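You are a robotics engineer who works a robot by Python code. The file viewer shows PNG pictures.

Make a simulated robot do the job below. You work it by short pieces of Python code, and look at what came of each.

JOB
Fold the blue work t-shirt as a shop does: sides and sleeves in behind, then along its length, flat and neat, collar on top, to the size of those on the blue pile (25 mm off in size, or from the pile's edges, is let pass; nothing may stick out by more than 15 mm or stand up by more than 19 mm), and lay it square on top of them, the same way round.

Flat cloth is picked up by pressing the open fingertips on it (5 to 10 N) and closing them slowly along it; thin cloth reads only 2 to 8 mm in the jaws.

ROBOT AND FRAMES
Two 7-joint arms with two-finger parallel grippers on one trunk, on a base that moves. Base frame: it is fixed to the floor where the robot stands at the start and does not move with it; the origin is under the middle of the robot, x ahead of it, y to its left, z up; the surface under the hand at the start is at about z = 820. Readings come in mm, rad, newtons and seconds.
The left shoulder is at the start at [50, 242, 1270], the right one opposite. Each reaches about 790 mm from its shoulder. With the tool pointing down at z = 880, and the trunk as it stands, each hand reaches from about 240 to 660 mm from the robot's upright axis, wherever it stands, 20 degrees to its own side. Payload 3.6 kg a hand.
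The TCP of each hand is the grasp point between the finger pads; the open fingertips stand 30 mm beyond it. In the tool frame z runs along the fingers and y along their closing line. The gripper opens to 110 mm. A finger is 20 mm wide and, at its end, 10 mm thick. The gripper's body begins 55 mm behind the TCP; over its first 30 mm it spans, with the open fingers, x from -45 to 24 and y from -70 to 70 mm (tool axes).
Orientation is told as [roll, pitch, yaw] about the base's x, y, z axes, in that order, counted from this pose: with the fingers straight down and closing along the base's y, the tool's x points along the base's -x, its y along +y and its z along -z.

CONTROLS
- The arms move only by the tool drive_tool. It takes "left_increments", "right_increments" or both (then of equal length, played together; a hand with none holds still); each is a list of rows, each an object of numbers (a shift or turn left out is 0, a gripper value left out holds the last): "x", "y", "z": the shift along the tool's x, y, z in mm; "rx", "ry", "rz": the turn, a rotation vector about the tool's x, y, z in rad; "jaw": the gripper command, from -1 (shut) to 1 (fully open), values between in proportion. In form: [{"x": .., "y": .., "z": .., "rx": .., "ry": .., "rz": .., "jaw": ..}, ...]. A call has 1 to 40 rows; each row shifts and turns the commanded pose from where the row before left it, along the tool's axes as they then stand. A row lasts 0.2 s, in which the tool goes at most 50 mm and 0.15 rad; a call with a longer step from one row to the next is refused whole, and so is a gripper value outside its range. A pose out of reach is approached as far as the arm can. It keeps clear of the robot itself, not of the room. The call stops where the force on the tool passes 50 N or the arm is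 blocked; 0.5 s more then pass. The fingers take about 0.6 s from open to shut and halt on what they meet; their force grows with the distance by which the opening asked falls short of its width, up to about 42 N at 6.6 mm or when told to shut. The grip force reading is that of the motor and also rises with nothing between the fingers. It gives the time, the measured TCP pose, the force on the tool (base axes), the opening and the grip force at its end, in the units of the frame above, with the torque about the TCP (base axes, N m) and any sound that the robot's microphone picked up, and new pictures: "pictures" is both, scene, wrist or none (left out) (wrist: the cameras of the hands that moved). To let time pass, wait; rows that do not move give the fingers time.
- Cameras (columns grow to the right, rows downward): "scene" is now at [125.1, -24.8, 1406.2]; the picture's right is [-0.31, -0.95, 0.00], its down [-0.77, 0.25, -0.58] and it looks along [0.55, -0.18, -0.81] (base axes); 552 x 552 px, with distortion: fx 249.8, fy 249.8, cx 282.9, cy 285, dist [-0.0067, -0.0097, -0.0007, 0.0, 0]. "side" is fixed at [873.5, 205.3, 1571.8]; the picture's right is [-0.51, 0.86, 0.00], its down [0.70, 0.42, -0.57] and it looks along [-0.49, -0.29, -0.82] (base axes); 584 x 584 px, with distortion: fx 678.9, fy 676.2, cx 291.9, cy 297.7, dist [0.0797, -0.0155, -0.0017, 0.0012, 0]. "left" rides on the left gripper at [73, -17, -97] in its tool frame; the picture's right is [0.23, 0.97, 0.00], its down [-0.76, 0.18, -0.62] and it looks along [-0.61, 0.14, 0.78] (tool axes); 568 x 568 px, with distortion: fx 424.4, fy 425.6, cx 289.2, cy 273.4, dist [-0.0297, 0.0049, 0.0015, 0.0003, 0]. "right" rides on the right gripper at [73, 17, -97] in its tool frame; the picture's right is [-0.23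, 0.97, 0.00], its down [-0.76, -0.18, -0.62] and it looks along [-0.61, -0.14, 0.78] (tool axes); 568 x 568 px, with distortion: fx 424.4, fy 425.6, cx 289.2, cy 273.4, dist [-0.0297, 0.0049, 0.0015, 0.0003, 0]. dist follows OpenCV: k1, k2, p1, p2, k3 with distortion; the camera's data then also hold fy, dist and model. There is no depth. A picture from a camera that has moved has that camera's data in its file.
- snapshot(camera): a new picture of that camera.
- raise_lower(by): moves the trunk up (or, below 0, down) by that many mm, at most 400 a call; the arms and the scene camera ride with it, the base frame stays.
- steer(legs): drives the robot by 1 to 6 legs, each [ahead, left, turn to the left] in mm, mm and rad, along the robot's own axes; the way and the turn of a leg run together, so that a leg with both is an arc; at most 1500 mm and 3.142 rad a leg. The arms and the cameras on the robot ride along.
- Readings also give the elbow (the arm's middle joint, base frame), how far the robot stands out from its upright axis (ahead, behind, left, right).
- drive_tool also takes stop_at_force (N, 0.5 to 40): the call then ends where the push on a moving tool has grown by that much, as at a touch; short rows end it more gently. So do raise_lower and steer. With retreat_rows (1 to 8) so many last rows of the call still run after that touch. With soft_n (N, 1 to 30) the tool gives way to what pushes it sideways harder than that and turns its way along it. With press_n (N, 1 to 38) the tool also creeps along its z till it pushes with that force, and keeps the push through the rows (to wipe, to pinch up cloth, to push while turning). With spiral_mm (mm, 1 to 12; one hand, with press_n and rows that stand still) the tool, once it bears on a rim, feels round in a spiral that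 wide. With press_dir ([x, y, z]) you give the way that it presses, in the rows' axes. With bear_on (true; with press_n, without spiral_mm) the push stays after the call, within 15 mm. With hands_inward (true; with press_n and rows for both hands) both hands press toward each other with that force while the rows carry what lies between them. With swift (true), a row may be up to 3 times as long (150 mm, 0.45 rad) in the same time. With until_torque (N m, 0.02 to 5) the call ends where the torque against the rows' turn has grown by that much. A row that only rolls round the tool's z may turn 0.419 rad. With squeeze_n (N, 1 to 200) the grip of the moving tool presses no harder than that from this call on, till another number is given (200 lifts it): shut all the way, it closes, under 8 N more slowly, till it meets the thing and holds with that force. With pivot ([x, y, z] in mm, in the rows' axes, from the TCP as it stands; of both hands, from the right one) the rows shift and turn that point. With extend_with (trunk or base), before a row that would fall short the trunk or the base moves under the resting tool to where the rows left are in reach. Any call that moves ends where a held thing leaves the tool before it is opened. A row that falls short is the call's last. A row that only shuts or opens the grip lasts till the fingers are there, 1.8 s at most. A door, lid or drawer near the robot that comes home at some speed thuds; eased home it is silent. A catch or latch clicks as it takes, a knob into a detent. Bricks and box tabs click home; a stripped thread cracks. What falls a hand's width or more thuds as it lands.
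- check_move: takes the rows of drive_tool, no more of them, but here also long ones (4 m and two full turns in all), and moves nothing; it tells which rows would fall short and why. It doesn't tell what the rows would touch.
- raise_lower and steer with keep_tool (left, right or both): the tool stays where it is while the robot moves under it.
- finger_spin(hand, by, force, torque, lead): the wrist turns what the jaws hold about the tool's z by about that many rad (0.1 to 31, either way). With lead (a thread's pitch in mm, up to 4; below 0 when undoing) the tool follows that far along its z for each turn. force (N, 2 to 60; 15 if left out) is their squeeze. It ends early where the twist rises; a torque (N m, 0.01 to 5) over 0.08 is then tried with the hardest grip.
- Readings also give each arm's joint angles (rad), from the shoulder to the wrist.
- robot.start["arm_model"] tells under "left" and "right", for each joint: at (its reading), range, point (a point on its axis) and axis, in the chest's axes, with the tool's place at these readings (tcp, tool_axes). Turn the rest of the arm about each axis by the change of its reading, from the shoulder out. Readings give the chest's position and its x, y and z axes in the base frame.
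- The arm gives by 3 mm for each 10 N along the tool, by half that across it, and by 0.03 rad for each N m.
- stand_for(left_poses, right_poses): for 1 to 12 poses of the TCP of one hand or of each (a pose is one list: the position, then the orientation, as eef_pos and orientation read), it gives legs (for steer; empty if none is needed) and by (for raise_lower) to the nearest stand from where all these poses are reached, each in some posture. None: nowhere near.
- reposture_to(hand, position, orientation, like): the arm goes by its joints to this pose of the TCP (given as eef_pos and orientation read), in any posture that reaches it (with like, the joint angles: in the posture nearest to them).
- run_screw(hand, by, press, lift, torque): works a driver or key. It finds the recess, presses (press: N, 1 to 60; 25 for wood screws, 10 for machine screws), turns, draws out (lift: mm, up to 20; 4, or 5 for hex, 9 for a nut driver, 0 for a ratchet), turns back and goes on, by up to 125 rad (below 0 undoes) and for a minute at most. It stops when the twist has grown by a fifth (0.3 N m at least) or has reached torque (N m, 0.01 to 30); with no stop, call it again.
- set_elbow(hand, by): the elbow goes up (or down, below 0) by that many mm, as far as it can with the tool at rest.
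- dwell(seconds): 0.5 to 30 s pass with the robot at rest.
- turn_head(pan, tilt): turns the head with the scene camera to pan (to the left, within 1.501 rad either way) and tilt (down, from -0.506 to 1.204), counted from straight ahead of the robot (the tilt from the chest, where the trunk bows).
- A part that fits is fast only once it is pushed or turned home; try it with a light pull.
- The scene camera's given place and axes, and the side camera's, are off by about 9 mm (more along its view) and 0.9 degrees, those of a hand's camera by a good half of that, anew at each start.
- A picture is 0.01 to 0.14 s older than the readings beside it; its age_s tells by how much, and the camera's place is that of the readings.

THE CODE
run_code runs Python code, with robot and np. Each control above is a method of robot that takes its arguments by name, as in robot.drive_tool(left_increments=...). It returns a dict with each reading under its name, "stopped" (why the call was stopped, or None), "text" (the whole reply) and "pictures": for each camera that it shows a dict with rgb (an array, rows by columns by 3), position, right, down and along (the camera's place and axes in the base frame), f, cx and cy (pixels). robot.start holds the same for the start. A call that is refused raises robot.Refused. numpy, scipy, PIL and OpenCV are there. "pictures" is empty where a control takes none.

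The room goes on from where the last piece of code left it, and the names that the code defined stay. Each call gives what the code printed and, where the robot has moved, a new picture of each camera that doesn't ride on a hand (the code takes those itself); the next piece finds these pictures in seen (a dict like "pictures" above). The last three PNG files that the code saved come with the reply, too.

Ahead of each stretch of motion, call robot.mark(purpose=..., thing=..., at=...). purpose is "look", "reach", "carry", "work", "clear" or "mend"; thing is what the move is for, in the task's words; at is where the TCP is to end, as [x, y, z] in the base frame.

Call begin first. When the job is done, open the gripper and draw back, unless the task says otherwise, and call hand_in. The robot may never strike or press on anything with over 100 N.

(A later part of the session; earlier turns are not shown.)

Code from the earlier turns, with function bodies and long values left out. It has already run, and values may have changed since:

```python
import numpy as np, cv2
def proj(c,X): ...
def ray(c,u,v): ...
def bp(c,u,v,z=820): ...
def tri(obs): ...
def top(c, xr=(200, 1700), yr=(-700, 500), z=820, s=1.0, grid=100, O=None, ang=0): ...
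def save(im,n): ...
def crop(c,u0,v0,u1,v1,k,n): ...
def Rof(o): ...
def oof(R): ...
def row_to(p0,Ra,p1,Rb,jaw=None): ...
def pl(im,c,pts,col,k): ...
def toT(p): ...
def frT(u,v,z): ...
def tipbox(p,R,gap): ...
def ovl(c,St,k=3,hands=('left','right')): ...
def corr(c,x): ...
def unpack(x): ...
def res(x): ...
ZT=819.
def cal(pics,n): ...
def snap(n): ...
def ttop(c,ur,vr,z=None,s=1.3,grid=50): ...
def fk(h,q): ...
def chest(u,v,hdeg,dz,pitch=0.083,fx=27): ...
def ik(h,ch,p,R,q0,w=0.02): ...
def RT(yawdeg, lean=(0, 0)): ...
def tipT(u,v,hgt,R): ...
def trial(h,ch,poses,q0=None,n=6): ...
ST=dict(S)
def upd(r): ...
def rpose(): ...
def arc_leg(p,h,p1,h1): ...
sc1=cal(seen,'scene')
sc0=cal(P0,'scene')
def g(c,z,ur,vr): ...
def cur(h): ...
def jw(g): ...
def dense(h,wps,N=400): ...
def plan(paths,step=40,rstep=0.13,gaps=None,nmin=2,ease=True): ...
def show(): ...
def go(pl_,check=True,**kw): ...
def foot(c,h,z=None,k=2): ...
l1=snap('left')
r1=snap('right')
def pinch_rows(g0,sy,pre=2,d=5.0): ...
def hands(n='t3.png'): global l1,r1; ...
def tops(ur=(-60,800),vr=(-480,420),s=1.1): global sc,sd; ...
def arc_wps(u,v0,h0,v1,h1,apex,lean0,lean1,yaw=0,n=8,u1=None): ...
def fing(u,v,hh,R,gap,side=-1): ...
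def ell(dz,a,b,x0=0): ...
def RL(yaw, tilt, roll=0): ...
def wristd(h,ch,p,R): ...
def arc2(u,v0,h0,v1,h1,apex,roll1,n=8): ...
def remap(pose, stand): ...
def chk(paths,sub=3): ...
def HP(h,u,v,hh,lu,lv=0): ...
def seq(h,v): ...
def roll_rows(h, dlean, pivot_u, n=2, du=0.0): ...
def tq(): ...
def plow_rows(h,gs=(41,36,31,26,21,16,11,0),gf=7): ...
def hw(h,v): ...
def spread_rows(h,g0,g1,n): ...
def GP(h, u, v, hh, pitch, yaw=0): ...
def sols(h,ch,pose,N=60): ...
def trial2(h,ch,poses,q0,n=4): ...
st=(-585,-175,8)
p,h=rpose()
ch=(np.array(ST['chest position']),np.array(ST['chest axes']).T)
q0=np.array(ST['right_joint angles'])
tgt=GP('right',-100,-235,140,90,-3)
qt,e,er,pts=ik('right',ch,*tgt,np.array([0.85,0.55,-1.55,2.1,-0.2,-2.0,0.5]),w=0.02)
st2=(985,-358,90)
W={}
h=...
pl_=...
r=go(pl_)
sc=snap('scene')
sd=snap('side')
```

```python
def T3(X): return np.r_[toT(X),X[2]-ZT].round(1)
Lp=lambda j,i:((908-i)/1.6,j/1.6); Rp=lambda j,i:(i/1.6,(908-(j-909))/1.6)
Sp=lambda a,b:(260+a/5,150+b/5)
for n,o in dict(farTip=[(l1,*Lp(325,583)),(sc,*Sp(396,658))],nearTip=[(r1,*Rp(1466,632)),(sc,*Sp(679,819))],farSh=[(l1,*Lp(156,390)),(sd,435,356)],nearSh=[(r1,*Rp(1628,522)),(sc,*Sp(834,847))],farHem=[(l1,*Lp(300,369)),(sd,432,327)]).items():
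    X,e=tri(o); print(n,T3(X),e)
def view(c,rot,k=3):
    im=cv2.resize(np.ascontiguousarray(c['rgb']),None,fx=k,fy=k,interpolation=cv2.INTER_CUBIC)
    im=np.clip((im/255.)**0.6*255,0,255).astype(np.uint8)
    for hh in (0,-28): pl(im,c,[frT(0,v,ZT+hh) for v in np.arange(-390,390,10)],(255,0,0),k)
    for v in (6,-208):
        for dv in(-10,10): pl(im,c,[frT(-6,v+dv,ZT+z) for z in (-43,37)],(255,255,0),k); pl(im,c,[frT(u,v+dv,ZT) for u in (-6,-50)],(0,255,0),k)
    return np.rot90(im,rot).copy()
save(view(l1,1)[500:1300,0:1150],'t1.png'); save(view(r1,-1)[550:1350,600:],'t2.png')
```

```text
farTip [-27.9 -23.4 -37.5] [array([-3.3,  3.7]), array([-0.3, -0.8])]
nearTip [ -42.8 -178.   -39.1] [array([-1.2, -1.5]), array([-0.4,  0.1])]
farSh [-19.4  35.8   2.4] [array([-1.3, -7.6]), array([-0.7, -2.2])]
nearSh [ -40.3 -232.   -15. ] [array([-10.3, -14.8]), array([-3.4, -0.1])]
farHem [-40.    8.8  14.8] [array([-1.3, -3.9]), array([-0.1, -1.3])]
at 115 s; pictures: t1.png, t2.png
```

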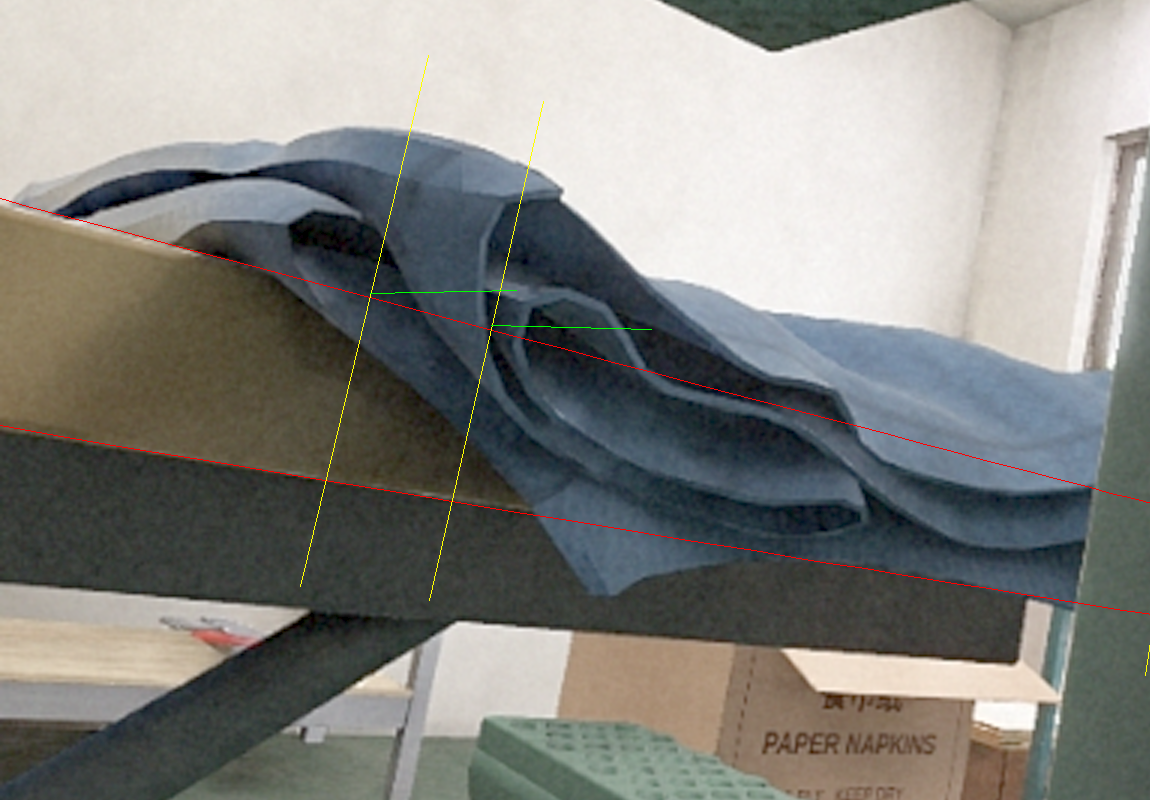

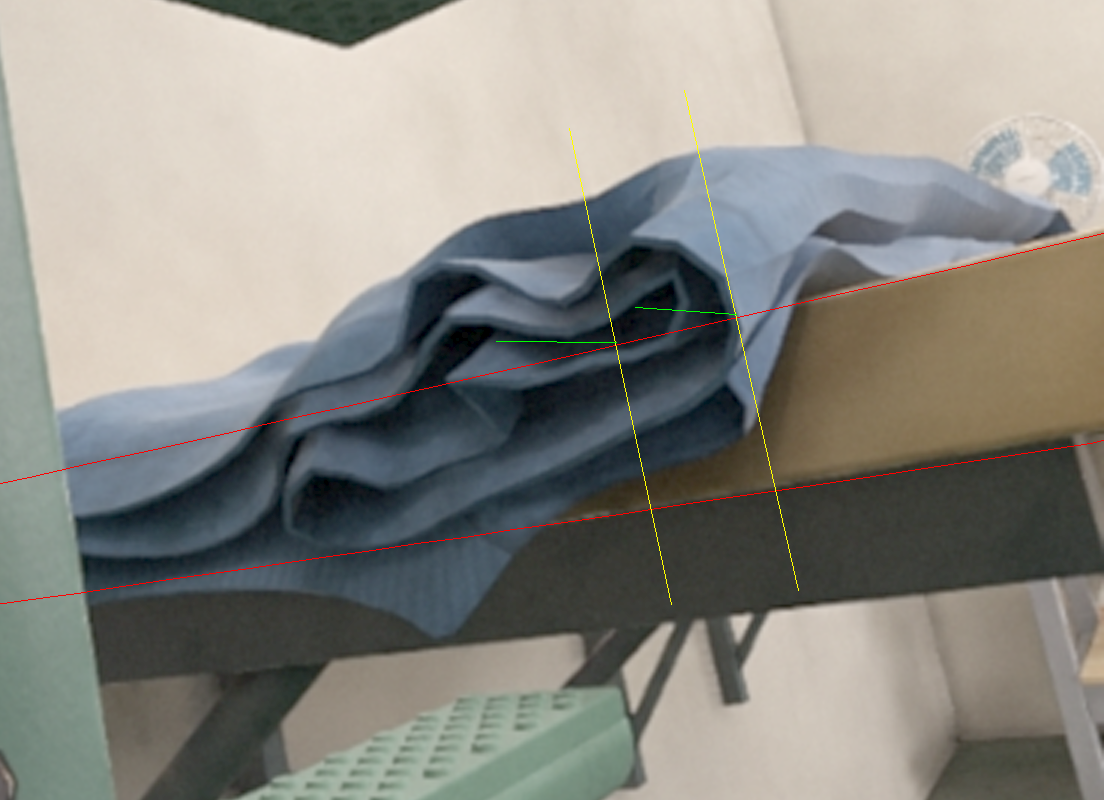

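```python
im=ovl(sd,ST,6); pl(im,sd,[frT(0,v,ZT) for v in np.arange(-390,390,10)],(255,0,0),6)
save(im[1000:2300,1700:3000],'t1.png')
im=ovl(sc,ST,8); pl(im,sc,[frT(0,v,ZT) for v in np.arange(-390,390,10)],(255,0,0),8)
save(im[1900:2900,2300:3800],'t2.png')
```

```text
at 115 s; pictures: t1.png, t2.png
```

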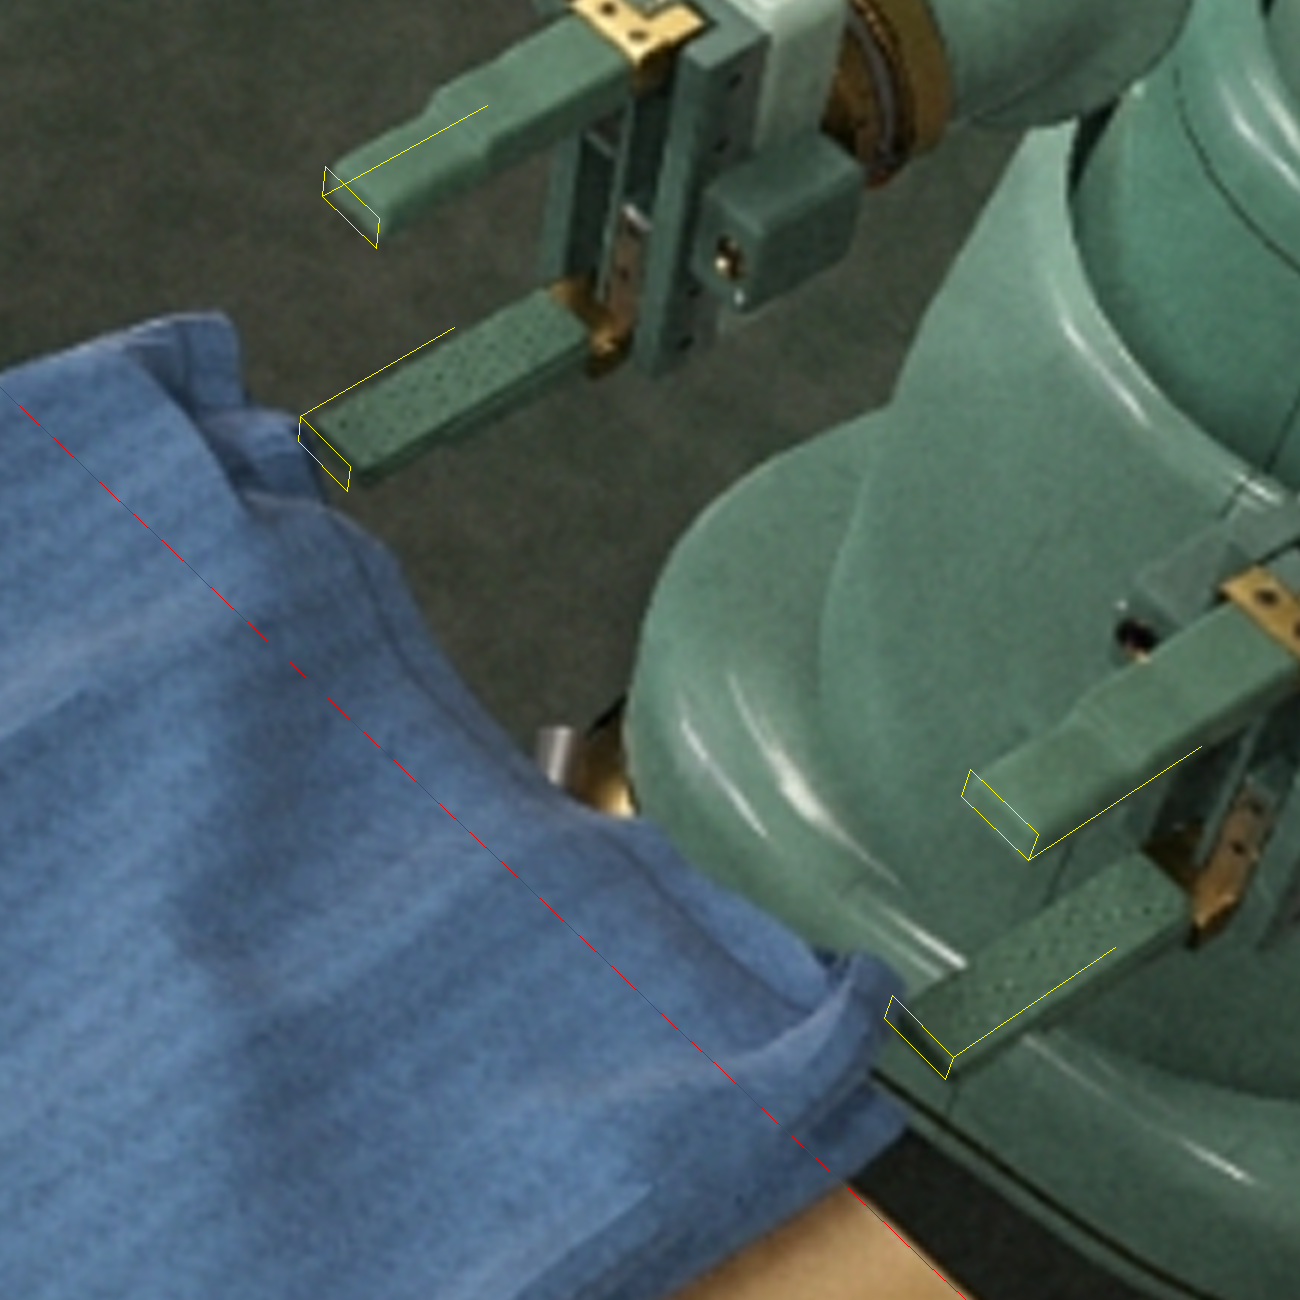

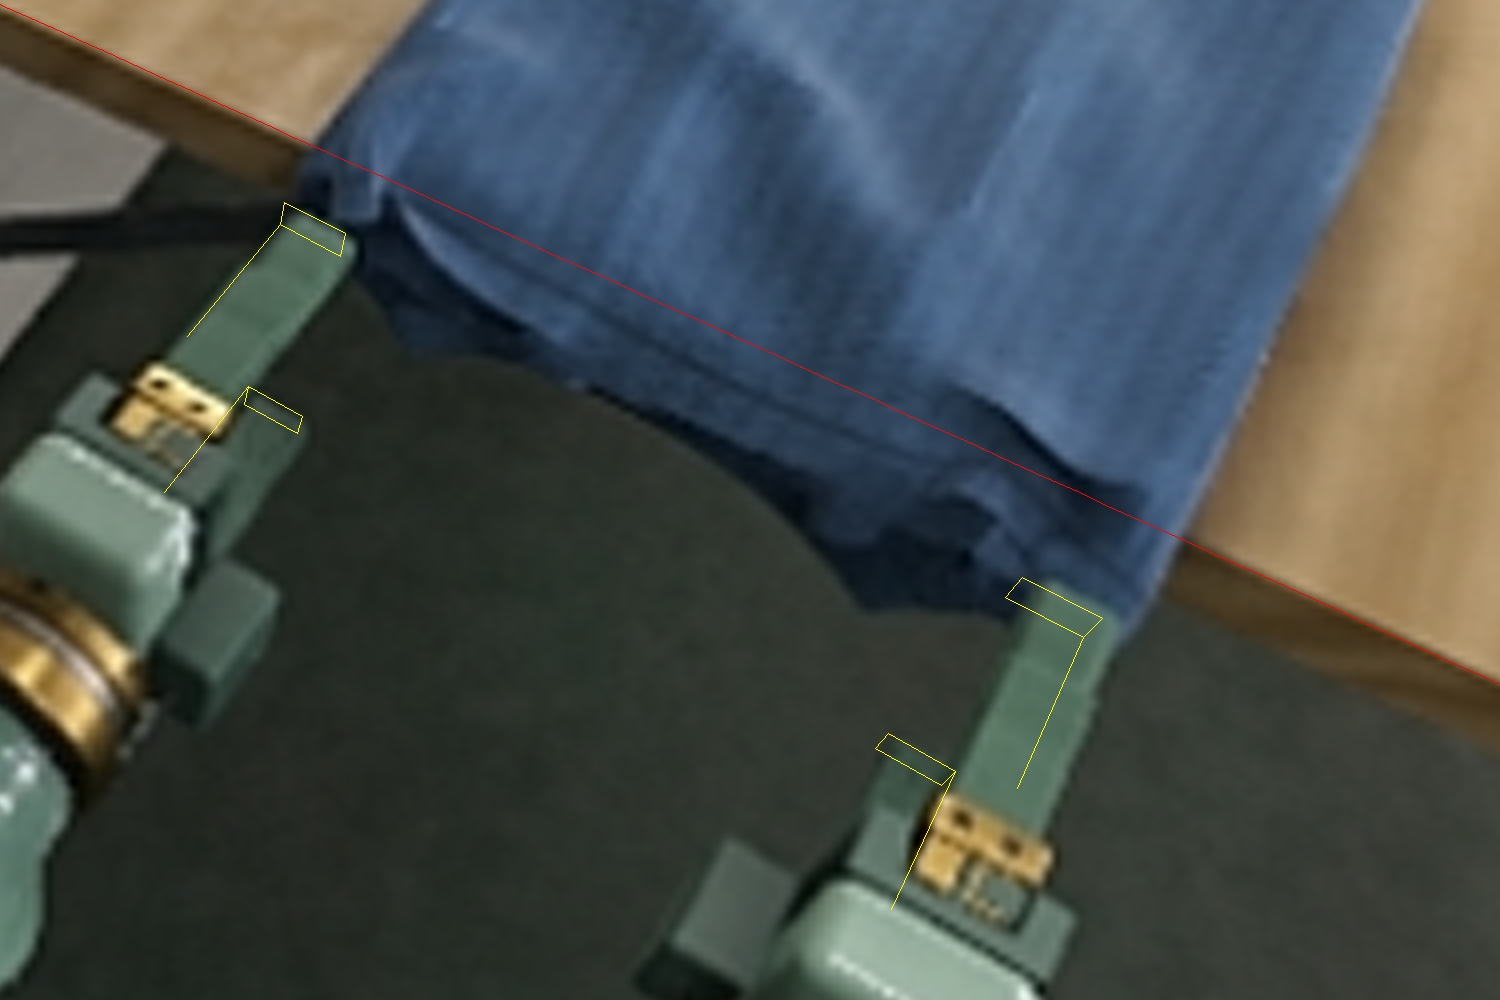

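```python
pl_=plan(dict(left=[GP('left',-4,5,-3,90,-3)],right=[GP('right',-16,-209,-4,90,-3)]),step=18)
r=go(pl_)
robot.mark(purpose='carry',thing='blue work t-shirt, folded, onto the blue pile',at=GP('left',860,235,65,-8,90)[0].tolist())
pl_=plan(dict(left=[GP('left',-4,5,5,90,-3)],right=[GP('right',-16,-209,5,90,-3)]),step=1.2,ease=False)
for k in pl_:
    n=len(pl_[k])
    for i,row in enumerate(pl_[k]): row['jaw']=jw(80-66*(i+1)/n)
    pl_[k]+=[{'x':0.0,'jaw':-1.0}]*3
print(n)
r=go(pl_,stop_at_force=12)
def hands2(k=1.6):
    global l1,r1
    l1=snap('left'); r1=snap('right'); f=lambda c:cv2.resize(np.clip((c['rgb']/255.)**0.7*255,0,255).astype(np.uint8),None,fx=k,fy=k,interpolation=cv2.INTER_CUBIC)
    save(np.hstack([np.rot90(f(l1),1),np.rot90(f(r1),-1)]).copy(),'t3.png')
hands2(); sd=snap('side'); crop(sd,200,150,520,430,4,'t2.png')
```

```text
left tip [-3.1  5.4] h -3.8 F [-0.7, -0.4, 0.8] gap 80.2 grip 0.1 q [ 0.48  0.39 -0.98  1.51 -1.08 -0.82  0.49] elb [-440.  192.] 892.0
right tip [ -15.7 -209.6] h -3.7 F [-0.6, -2.0, -3.1] gap 79.9 grip 0.0 q [ 1.14  0.29 -2.06  1.54  0.22 -2.18  1.35] elb [-221. -430.] 988.1
stopped None t 116.7
["left joints allow a turn about the tool's z of: [4.538, -2.618]", "right joints allow a turn about the tool's z of: [2.618, -4.887]"]
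8
left tip [-4.   5.3] h 6.0 F [-0.3, -0.5, 1.9] gap 6.7 grip 8.6 q [ 0.48  0.4  -0.98  1.55 -1.05 -0.81  0.44] elb [-441.  196.] 893.1
right tip [ -15.4 -208.7] h 5.4 F [-0.5, -2.2, -3.3] gap 7.2 grip 16.0 q [ 1.15  0.3  -2.04  1.58  0.23 -2.19  1.33] elb [-220. -433.] 991.0
stopped None t 124.2
["left joints allow a turn about the tool's z of: [4.538, -2.793]", "right joints allow a turn about the tool's z of: [2.618, -4.887]"]
at 124 s; pictures: scene, side, t3.png, t2.png
```

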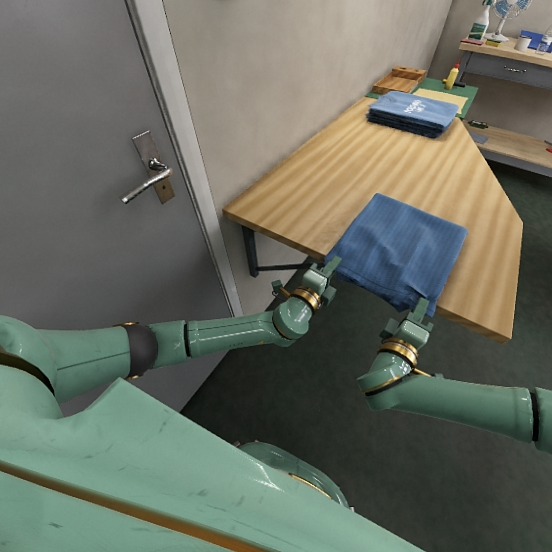

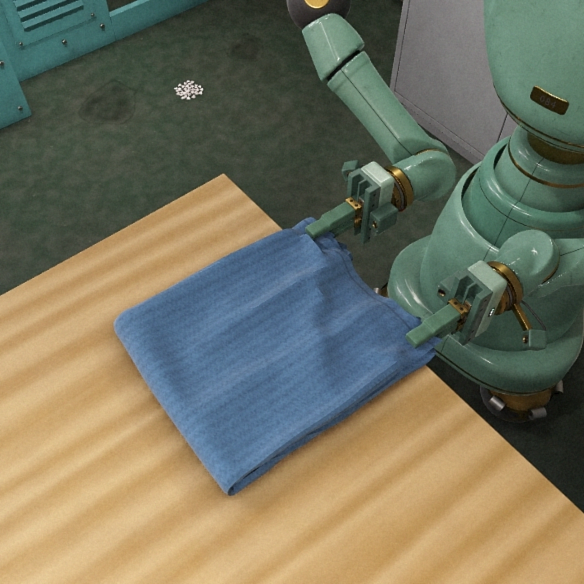

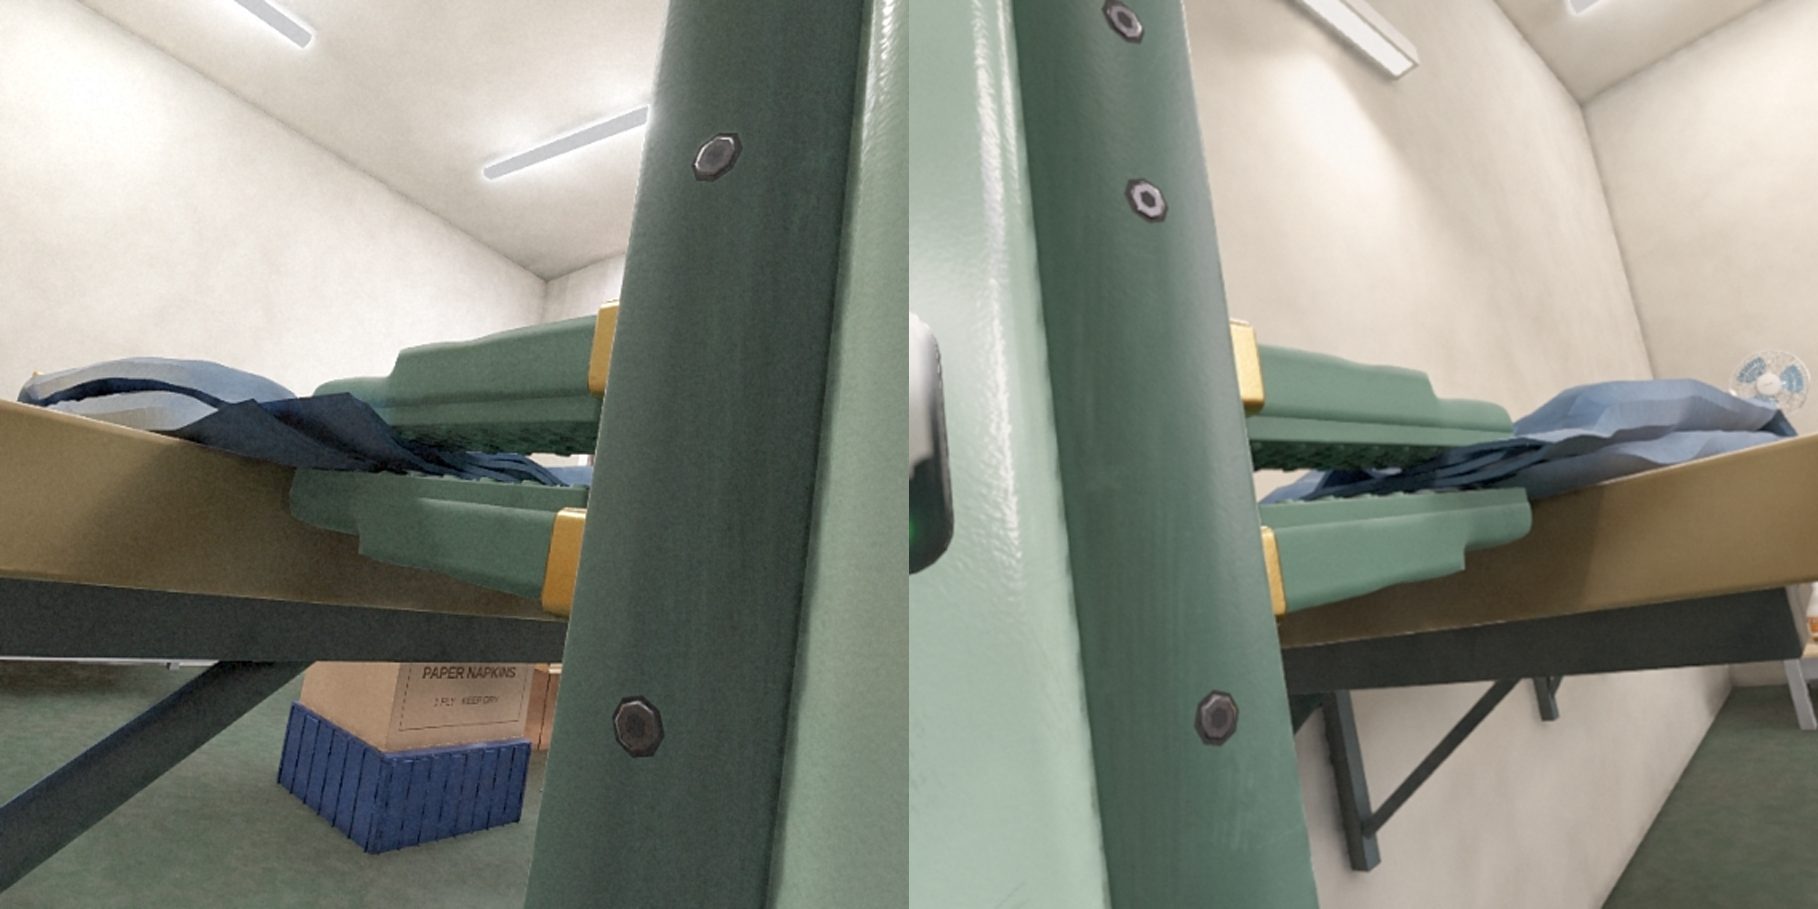

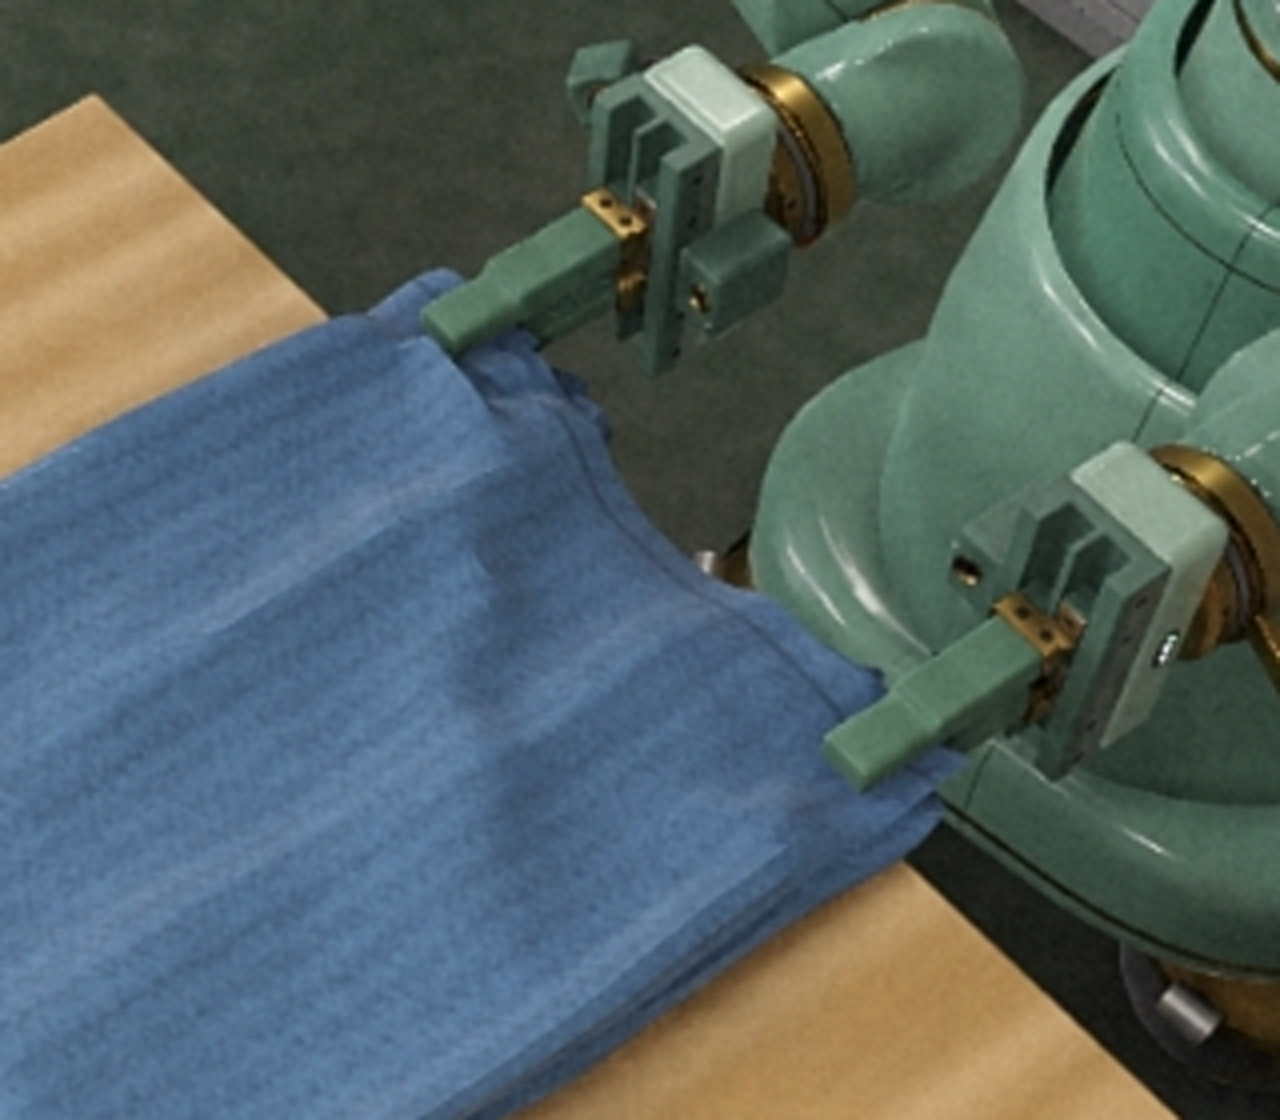

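```python
def lw(h,u,v): return [GP(h,u+3,v,55,76,-3),GP(h,u+18,v-1,150,55,-3),GP(h,u+36,v-2,250,35,-3),GP(h,u+42,v-2,335,20,-3)]
pl_=plan(dict(left=lw('left',-4,5.3),right=lw('right',-15.4,-208.7)),step=24,rstep=0.1)
for k in pl_: pl_[k]=[{'x':0.0,'jaw':-1.0}]*2+pl_[k]
r=go(pl_)
sc=snap('scene'); sd=snap('side'); hands(); crop(sc,230,60,530,360,4,'t2.png')
```

```text
left tip [37.   3.6] h 334.1 F [0.1, -0.2, -0.7] gap 6.7 grip 8.1 q [ 1.75  0.15 -0.86  1.13  1.98 -2.49 -0.01] elb [-232.  149.] 1195.0
right tip [  25.2 -211.6] h 334.9 F [-0.2, -0.4, -1.5] gap 7.0 grip 15.1 q [ 2.04  0.38 -1.41  1.38  2.23 -2.18  0.34] elb [-181. -449.] 1264.0
stopped None t 128.8
["left joints allow a turn about the tool's z of: [3.142, -3.316]", "right joints allow a turn about the tool's z of: [3.316, -3.665]"]
at 129 s; pictures: scene, side, t3.png, t2.png
```

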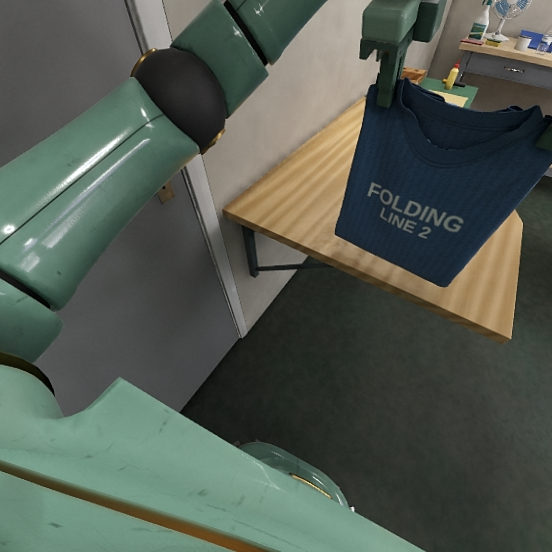

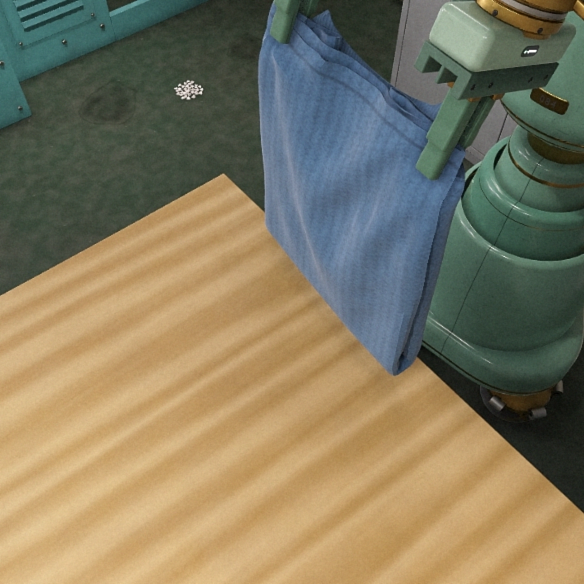

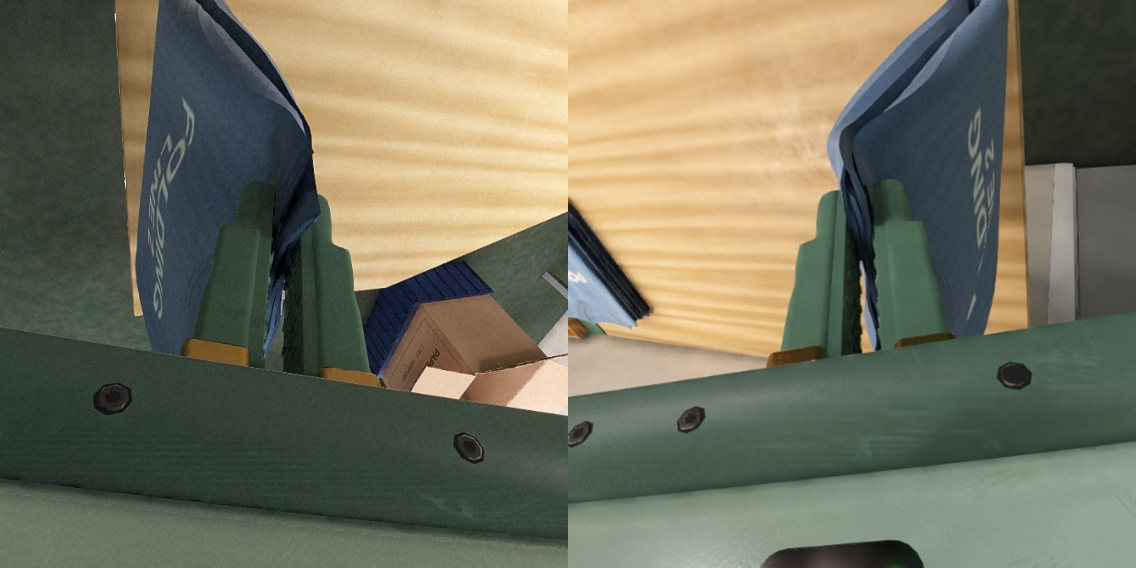

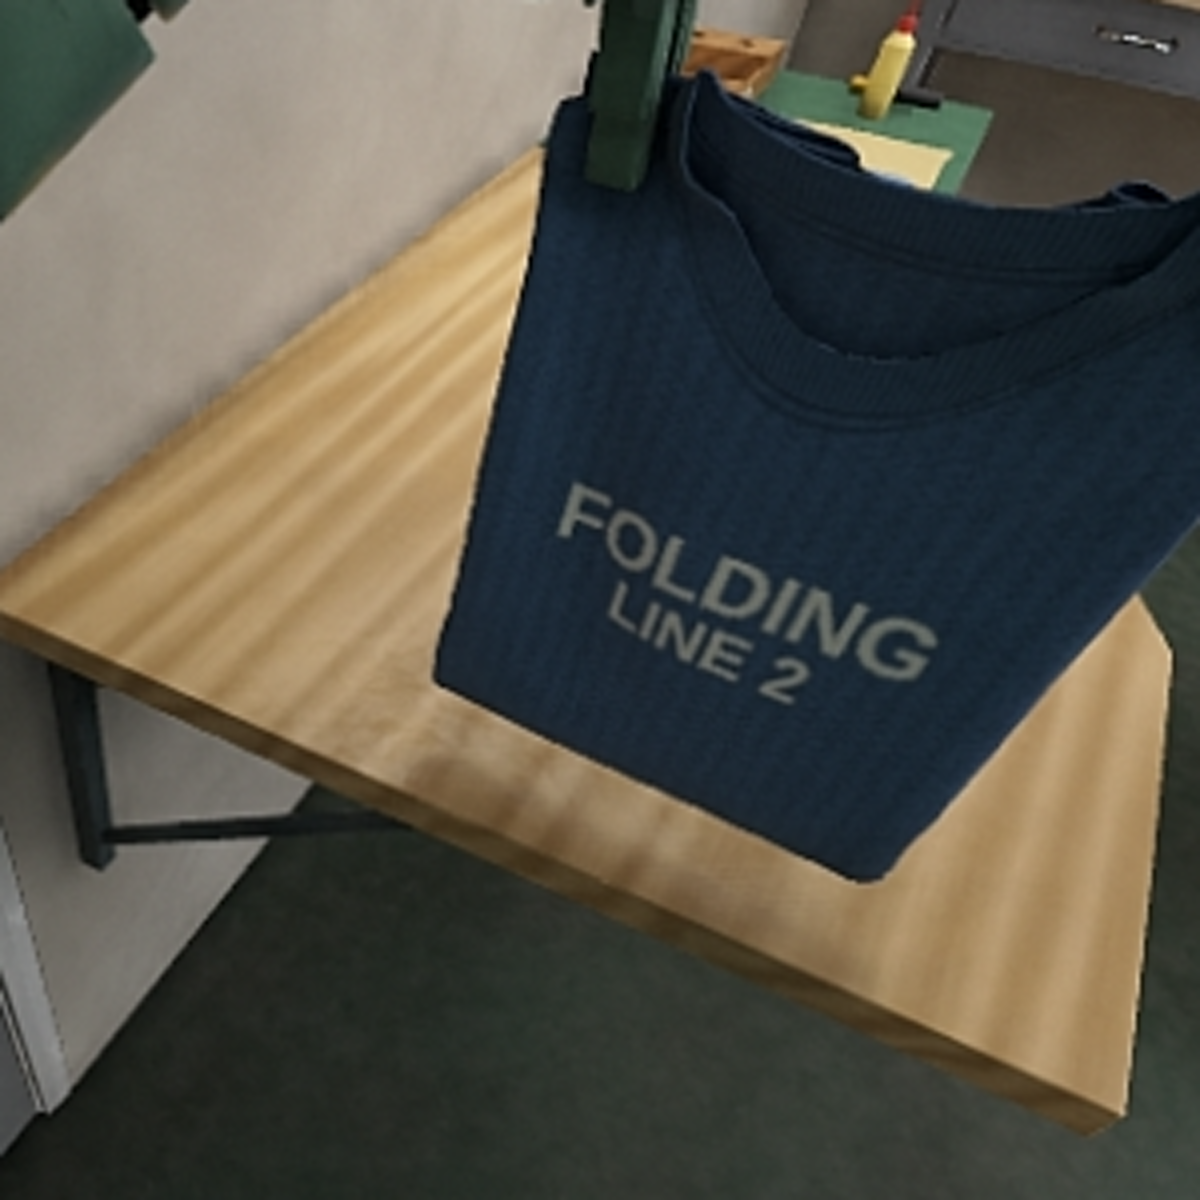

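```python
print(rpose()); show()
sc=snap('scene'); sd=snap('side')
from PIL import Image
Image.fromarray(sc['rgb']).resize((1104,1104)).save('a_scene.png')
Image.fromarray(sd['rgb']).resize((1168,1168)).save('a_side.png')
```

```text
(array([-582.927, -166.222]), np.float64(0.12932052114687156))
left tip [37.   3.6] h 334.1 F [0.1, -0.2, -0.7] gap 6.7 grip 8.1 q [ 1.75  0.15 -0.86  1.13  1.98 -2.49 -0.01] elb [-232.  149.] 1195.0
right tip [  25.2 -211.6] h 334.9 F [-0.2, -0.4, -1.5] gap 7.0 grip 15.1 q [ 2.04  0.38 -1.41  1.38  2.23 -2.18  0.34] elb [-181. -449.] 1264.0
stopped None t 128.8
at 130 s; pictures: a_scene.png, a_side.png
```

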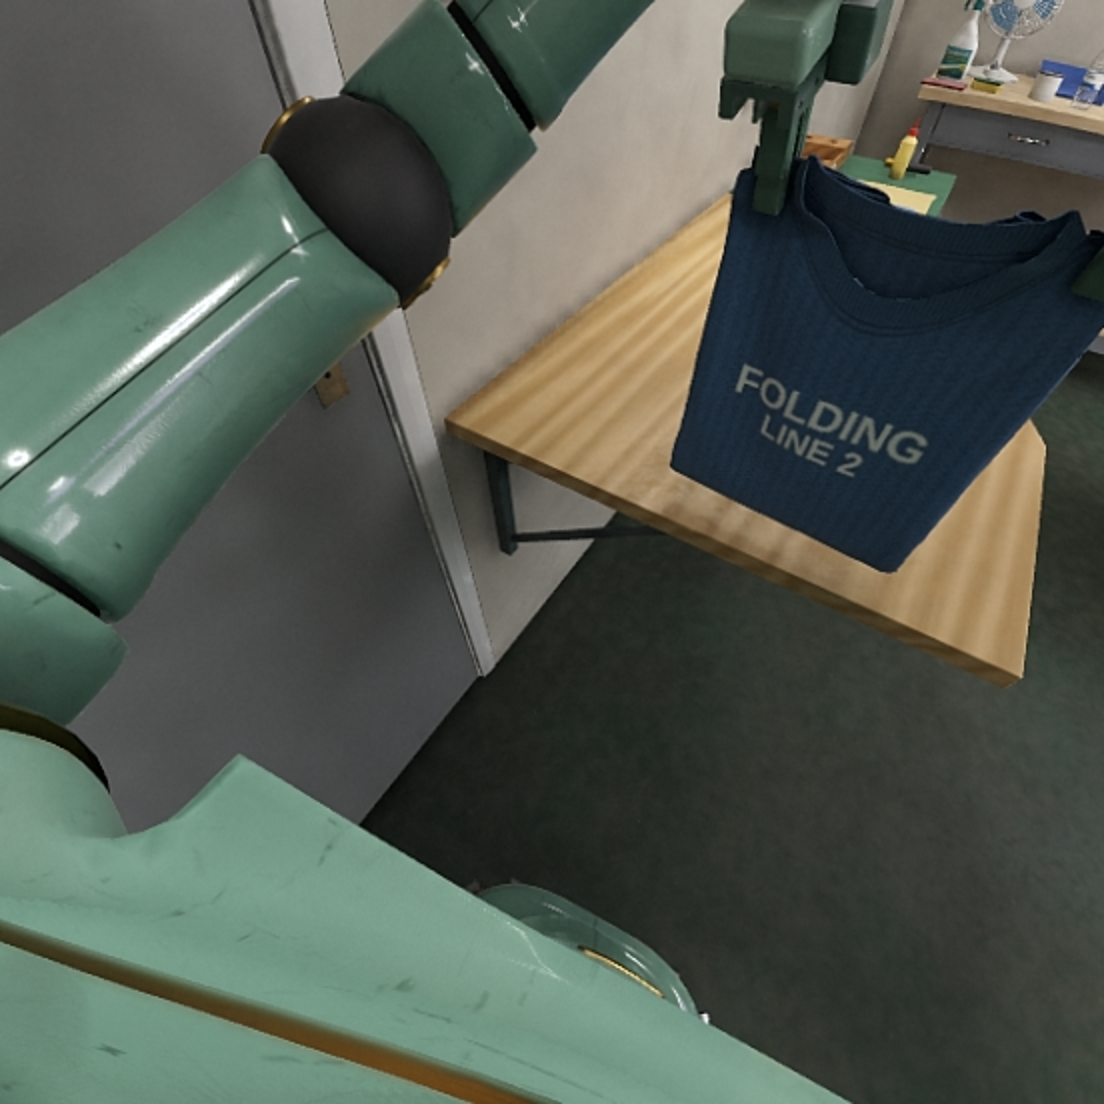

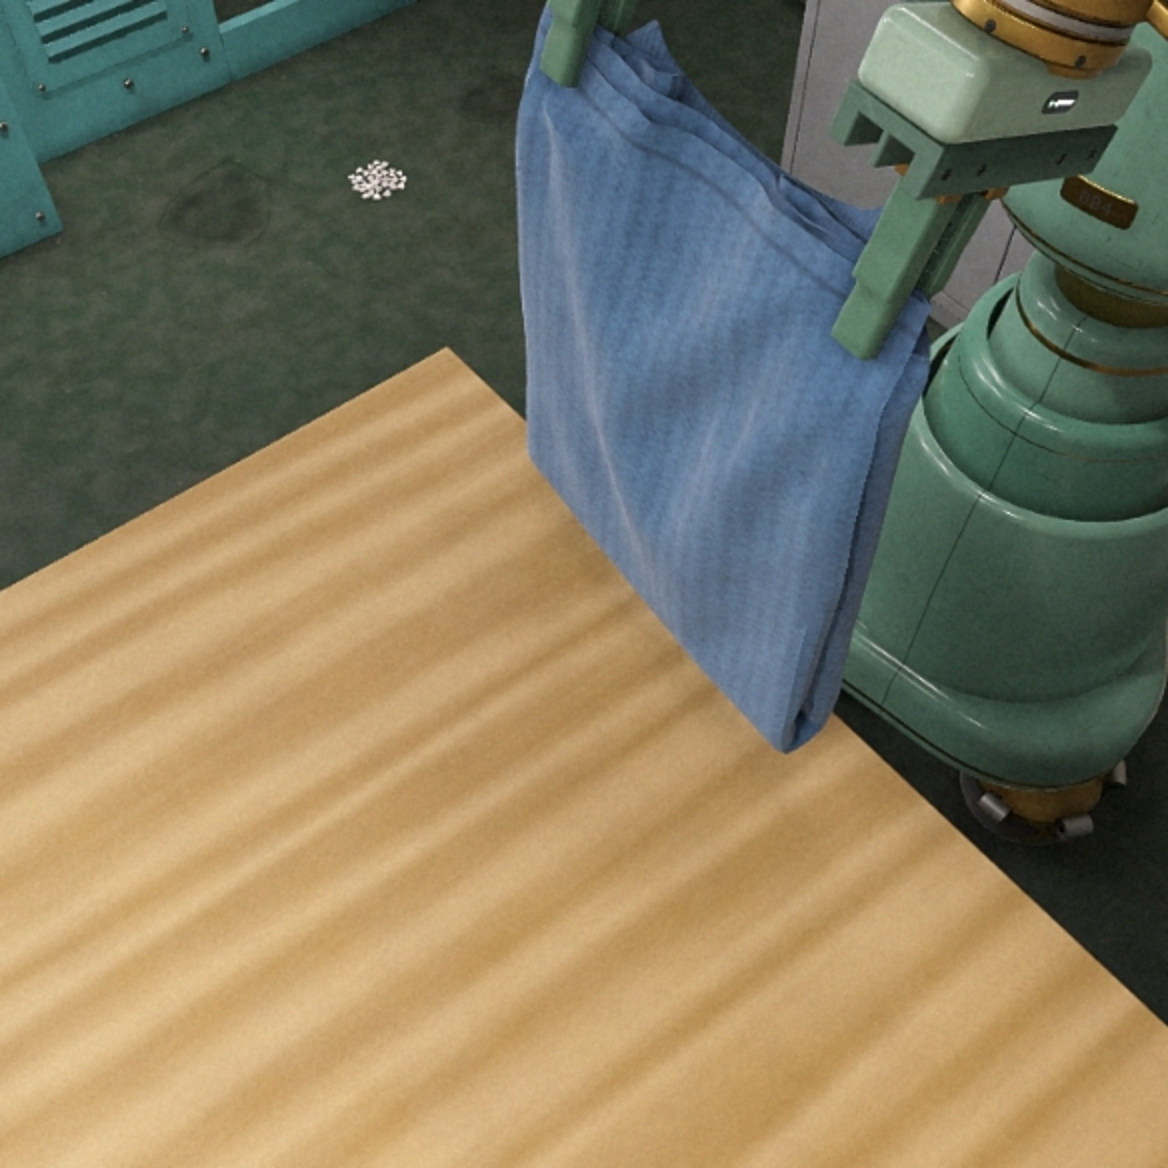

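```python
for px in [(0,257),(60,232),(45,162),(232,80),(412,0)]:
    print(px,T3(bp(sd,px[0]/2,px[1]/2,0)))
# bottom corners
print(tri([(sc,672/2,468/2),(sd,790/2,752/2)]), T3(tri([(sc,672/2,468/2),(sd,790/2,752/2)])[0]))
print(T3(tri([(sc,892/2,572/2),(sd,530/2,458/2)])[0]),tri([(sc,892/2,572/2),(sd,530/2,458/2)])[1])
print({k:v for k,v in ST.items() if 'stand' in k or 'trunk' in k or 'head' in k or 'chest' in k})
save(np.hstack([cv2.resize(sc0['rgb'],None,fx=1.6,fy=1.6),cv2.resize(sc1['rgb'],None,fx=1.6,fy=1.6)]),'t1.png')
```

```text
(0, 257) [   15.6 -1701.4  -819. ]
(60, 232) [  -89.2 -1698.1  -819. ]
(45, 162) [ -154.3 -1875.   -819. ]
(232, 80) [ -531.3 -1880.8  -819. ]
(412, 0) [ -939.9 -1884.3  -819. ]
(array([479.229, 120.78 , 849.119]), [array([0.3, 0. ]), array([0.6, 0.3])]) [53.9 36.4 30.1]
[  33.9 -240.    31.8] [array([-0.4,  0. ]), array([-0.4, -0.4])]
{'trunk travel left (down, up)': [-286.0, 477.0], 'robot x, y, heading': [-188.5, 147.0, -0.218], 'stands out': [660.0, 290.0, 350.0, 400.0], 'chest position': [-131.8, 134.4, 1172.8], 'chest axes': [[0.9634, -0.2145, -0.1606], [0.2174, 0.9761, 0.0], [0.1567, -0.0349, 0.987]], 'head pan, tilt': [0.45, 0.949]}
at 130 s; pictures: t1.png
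```

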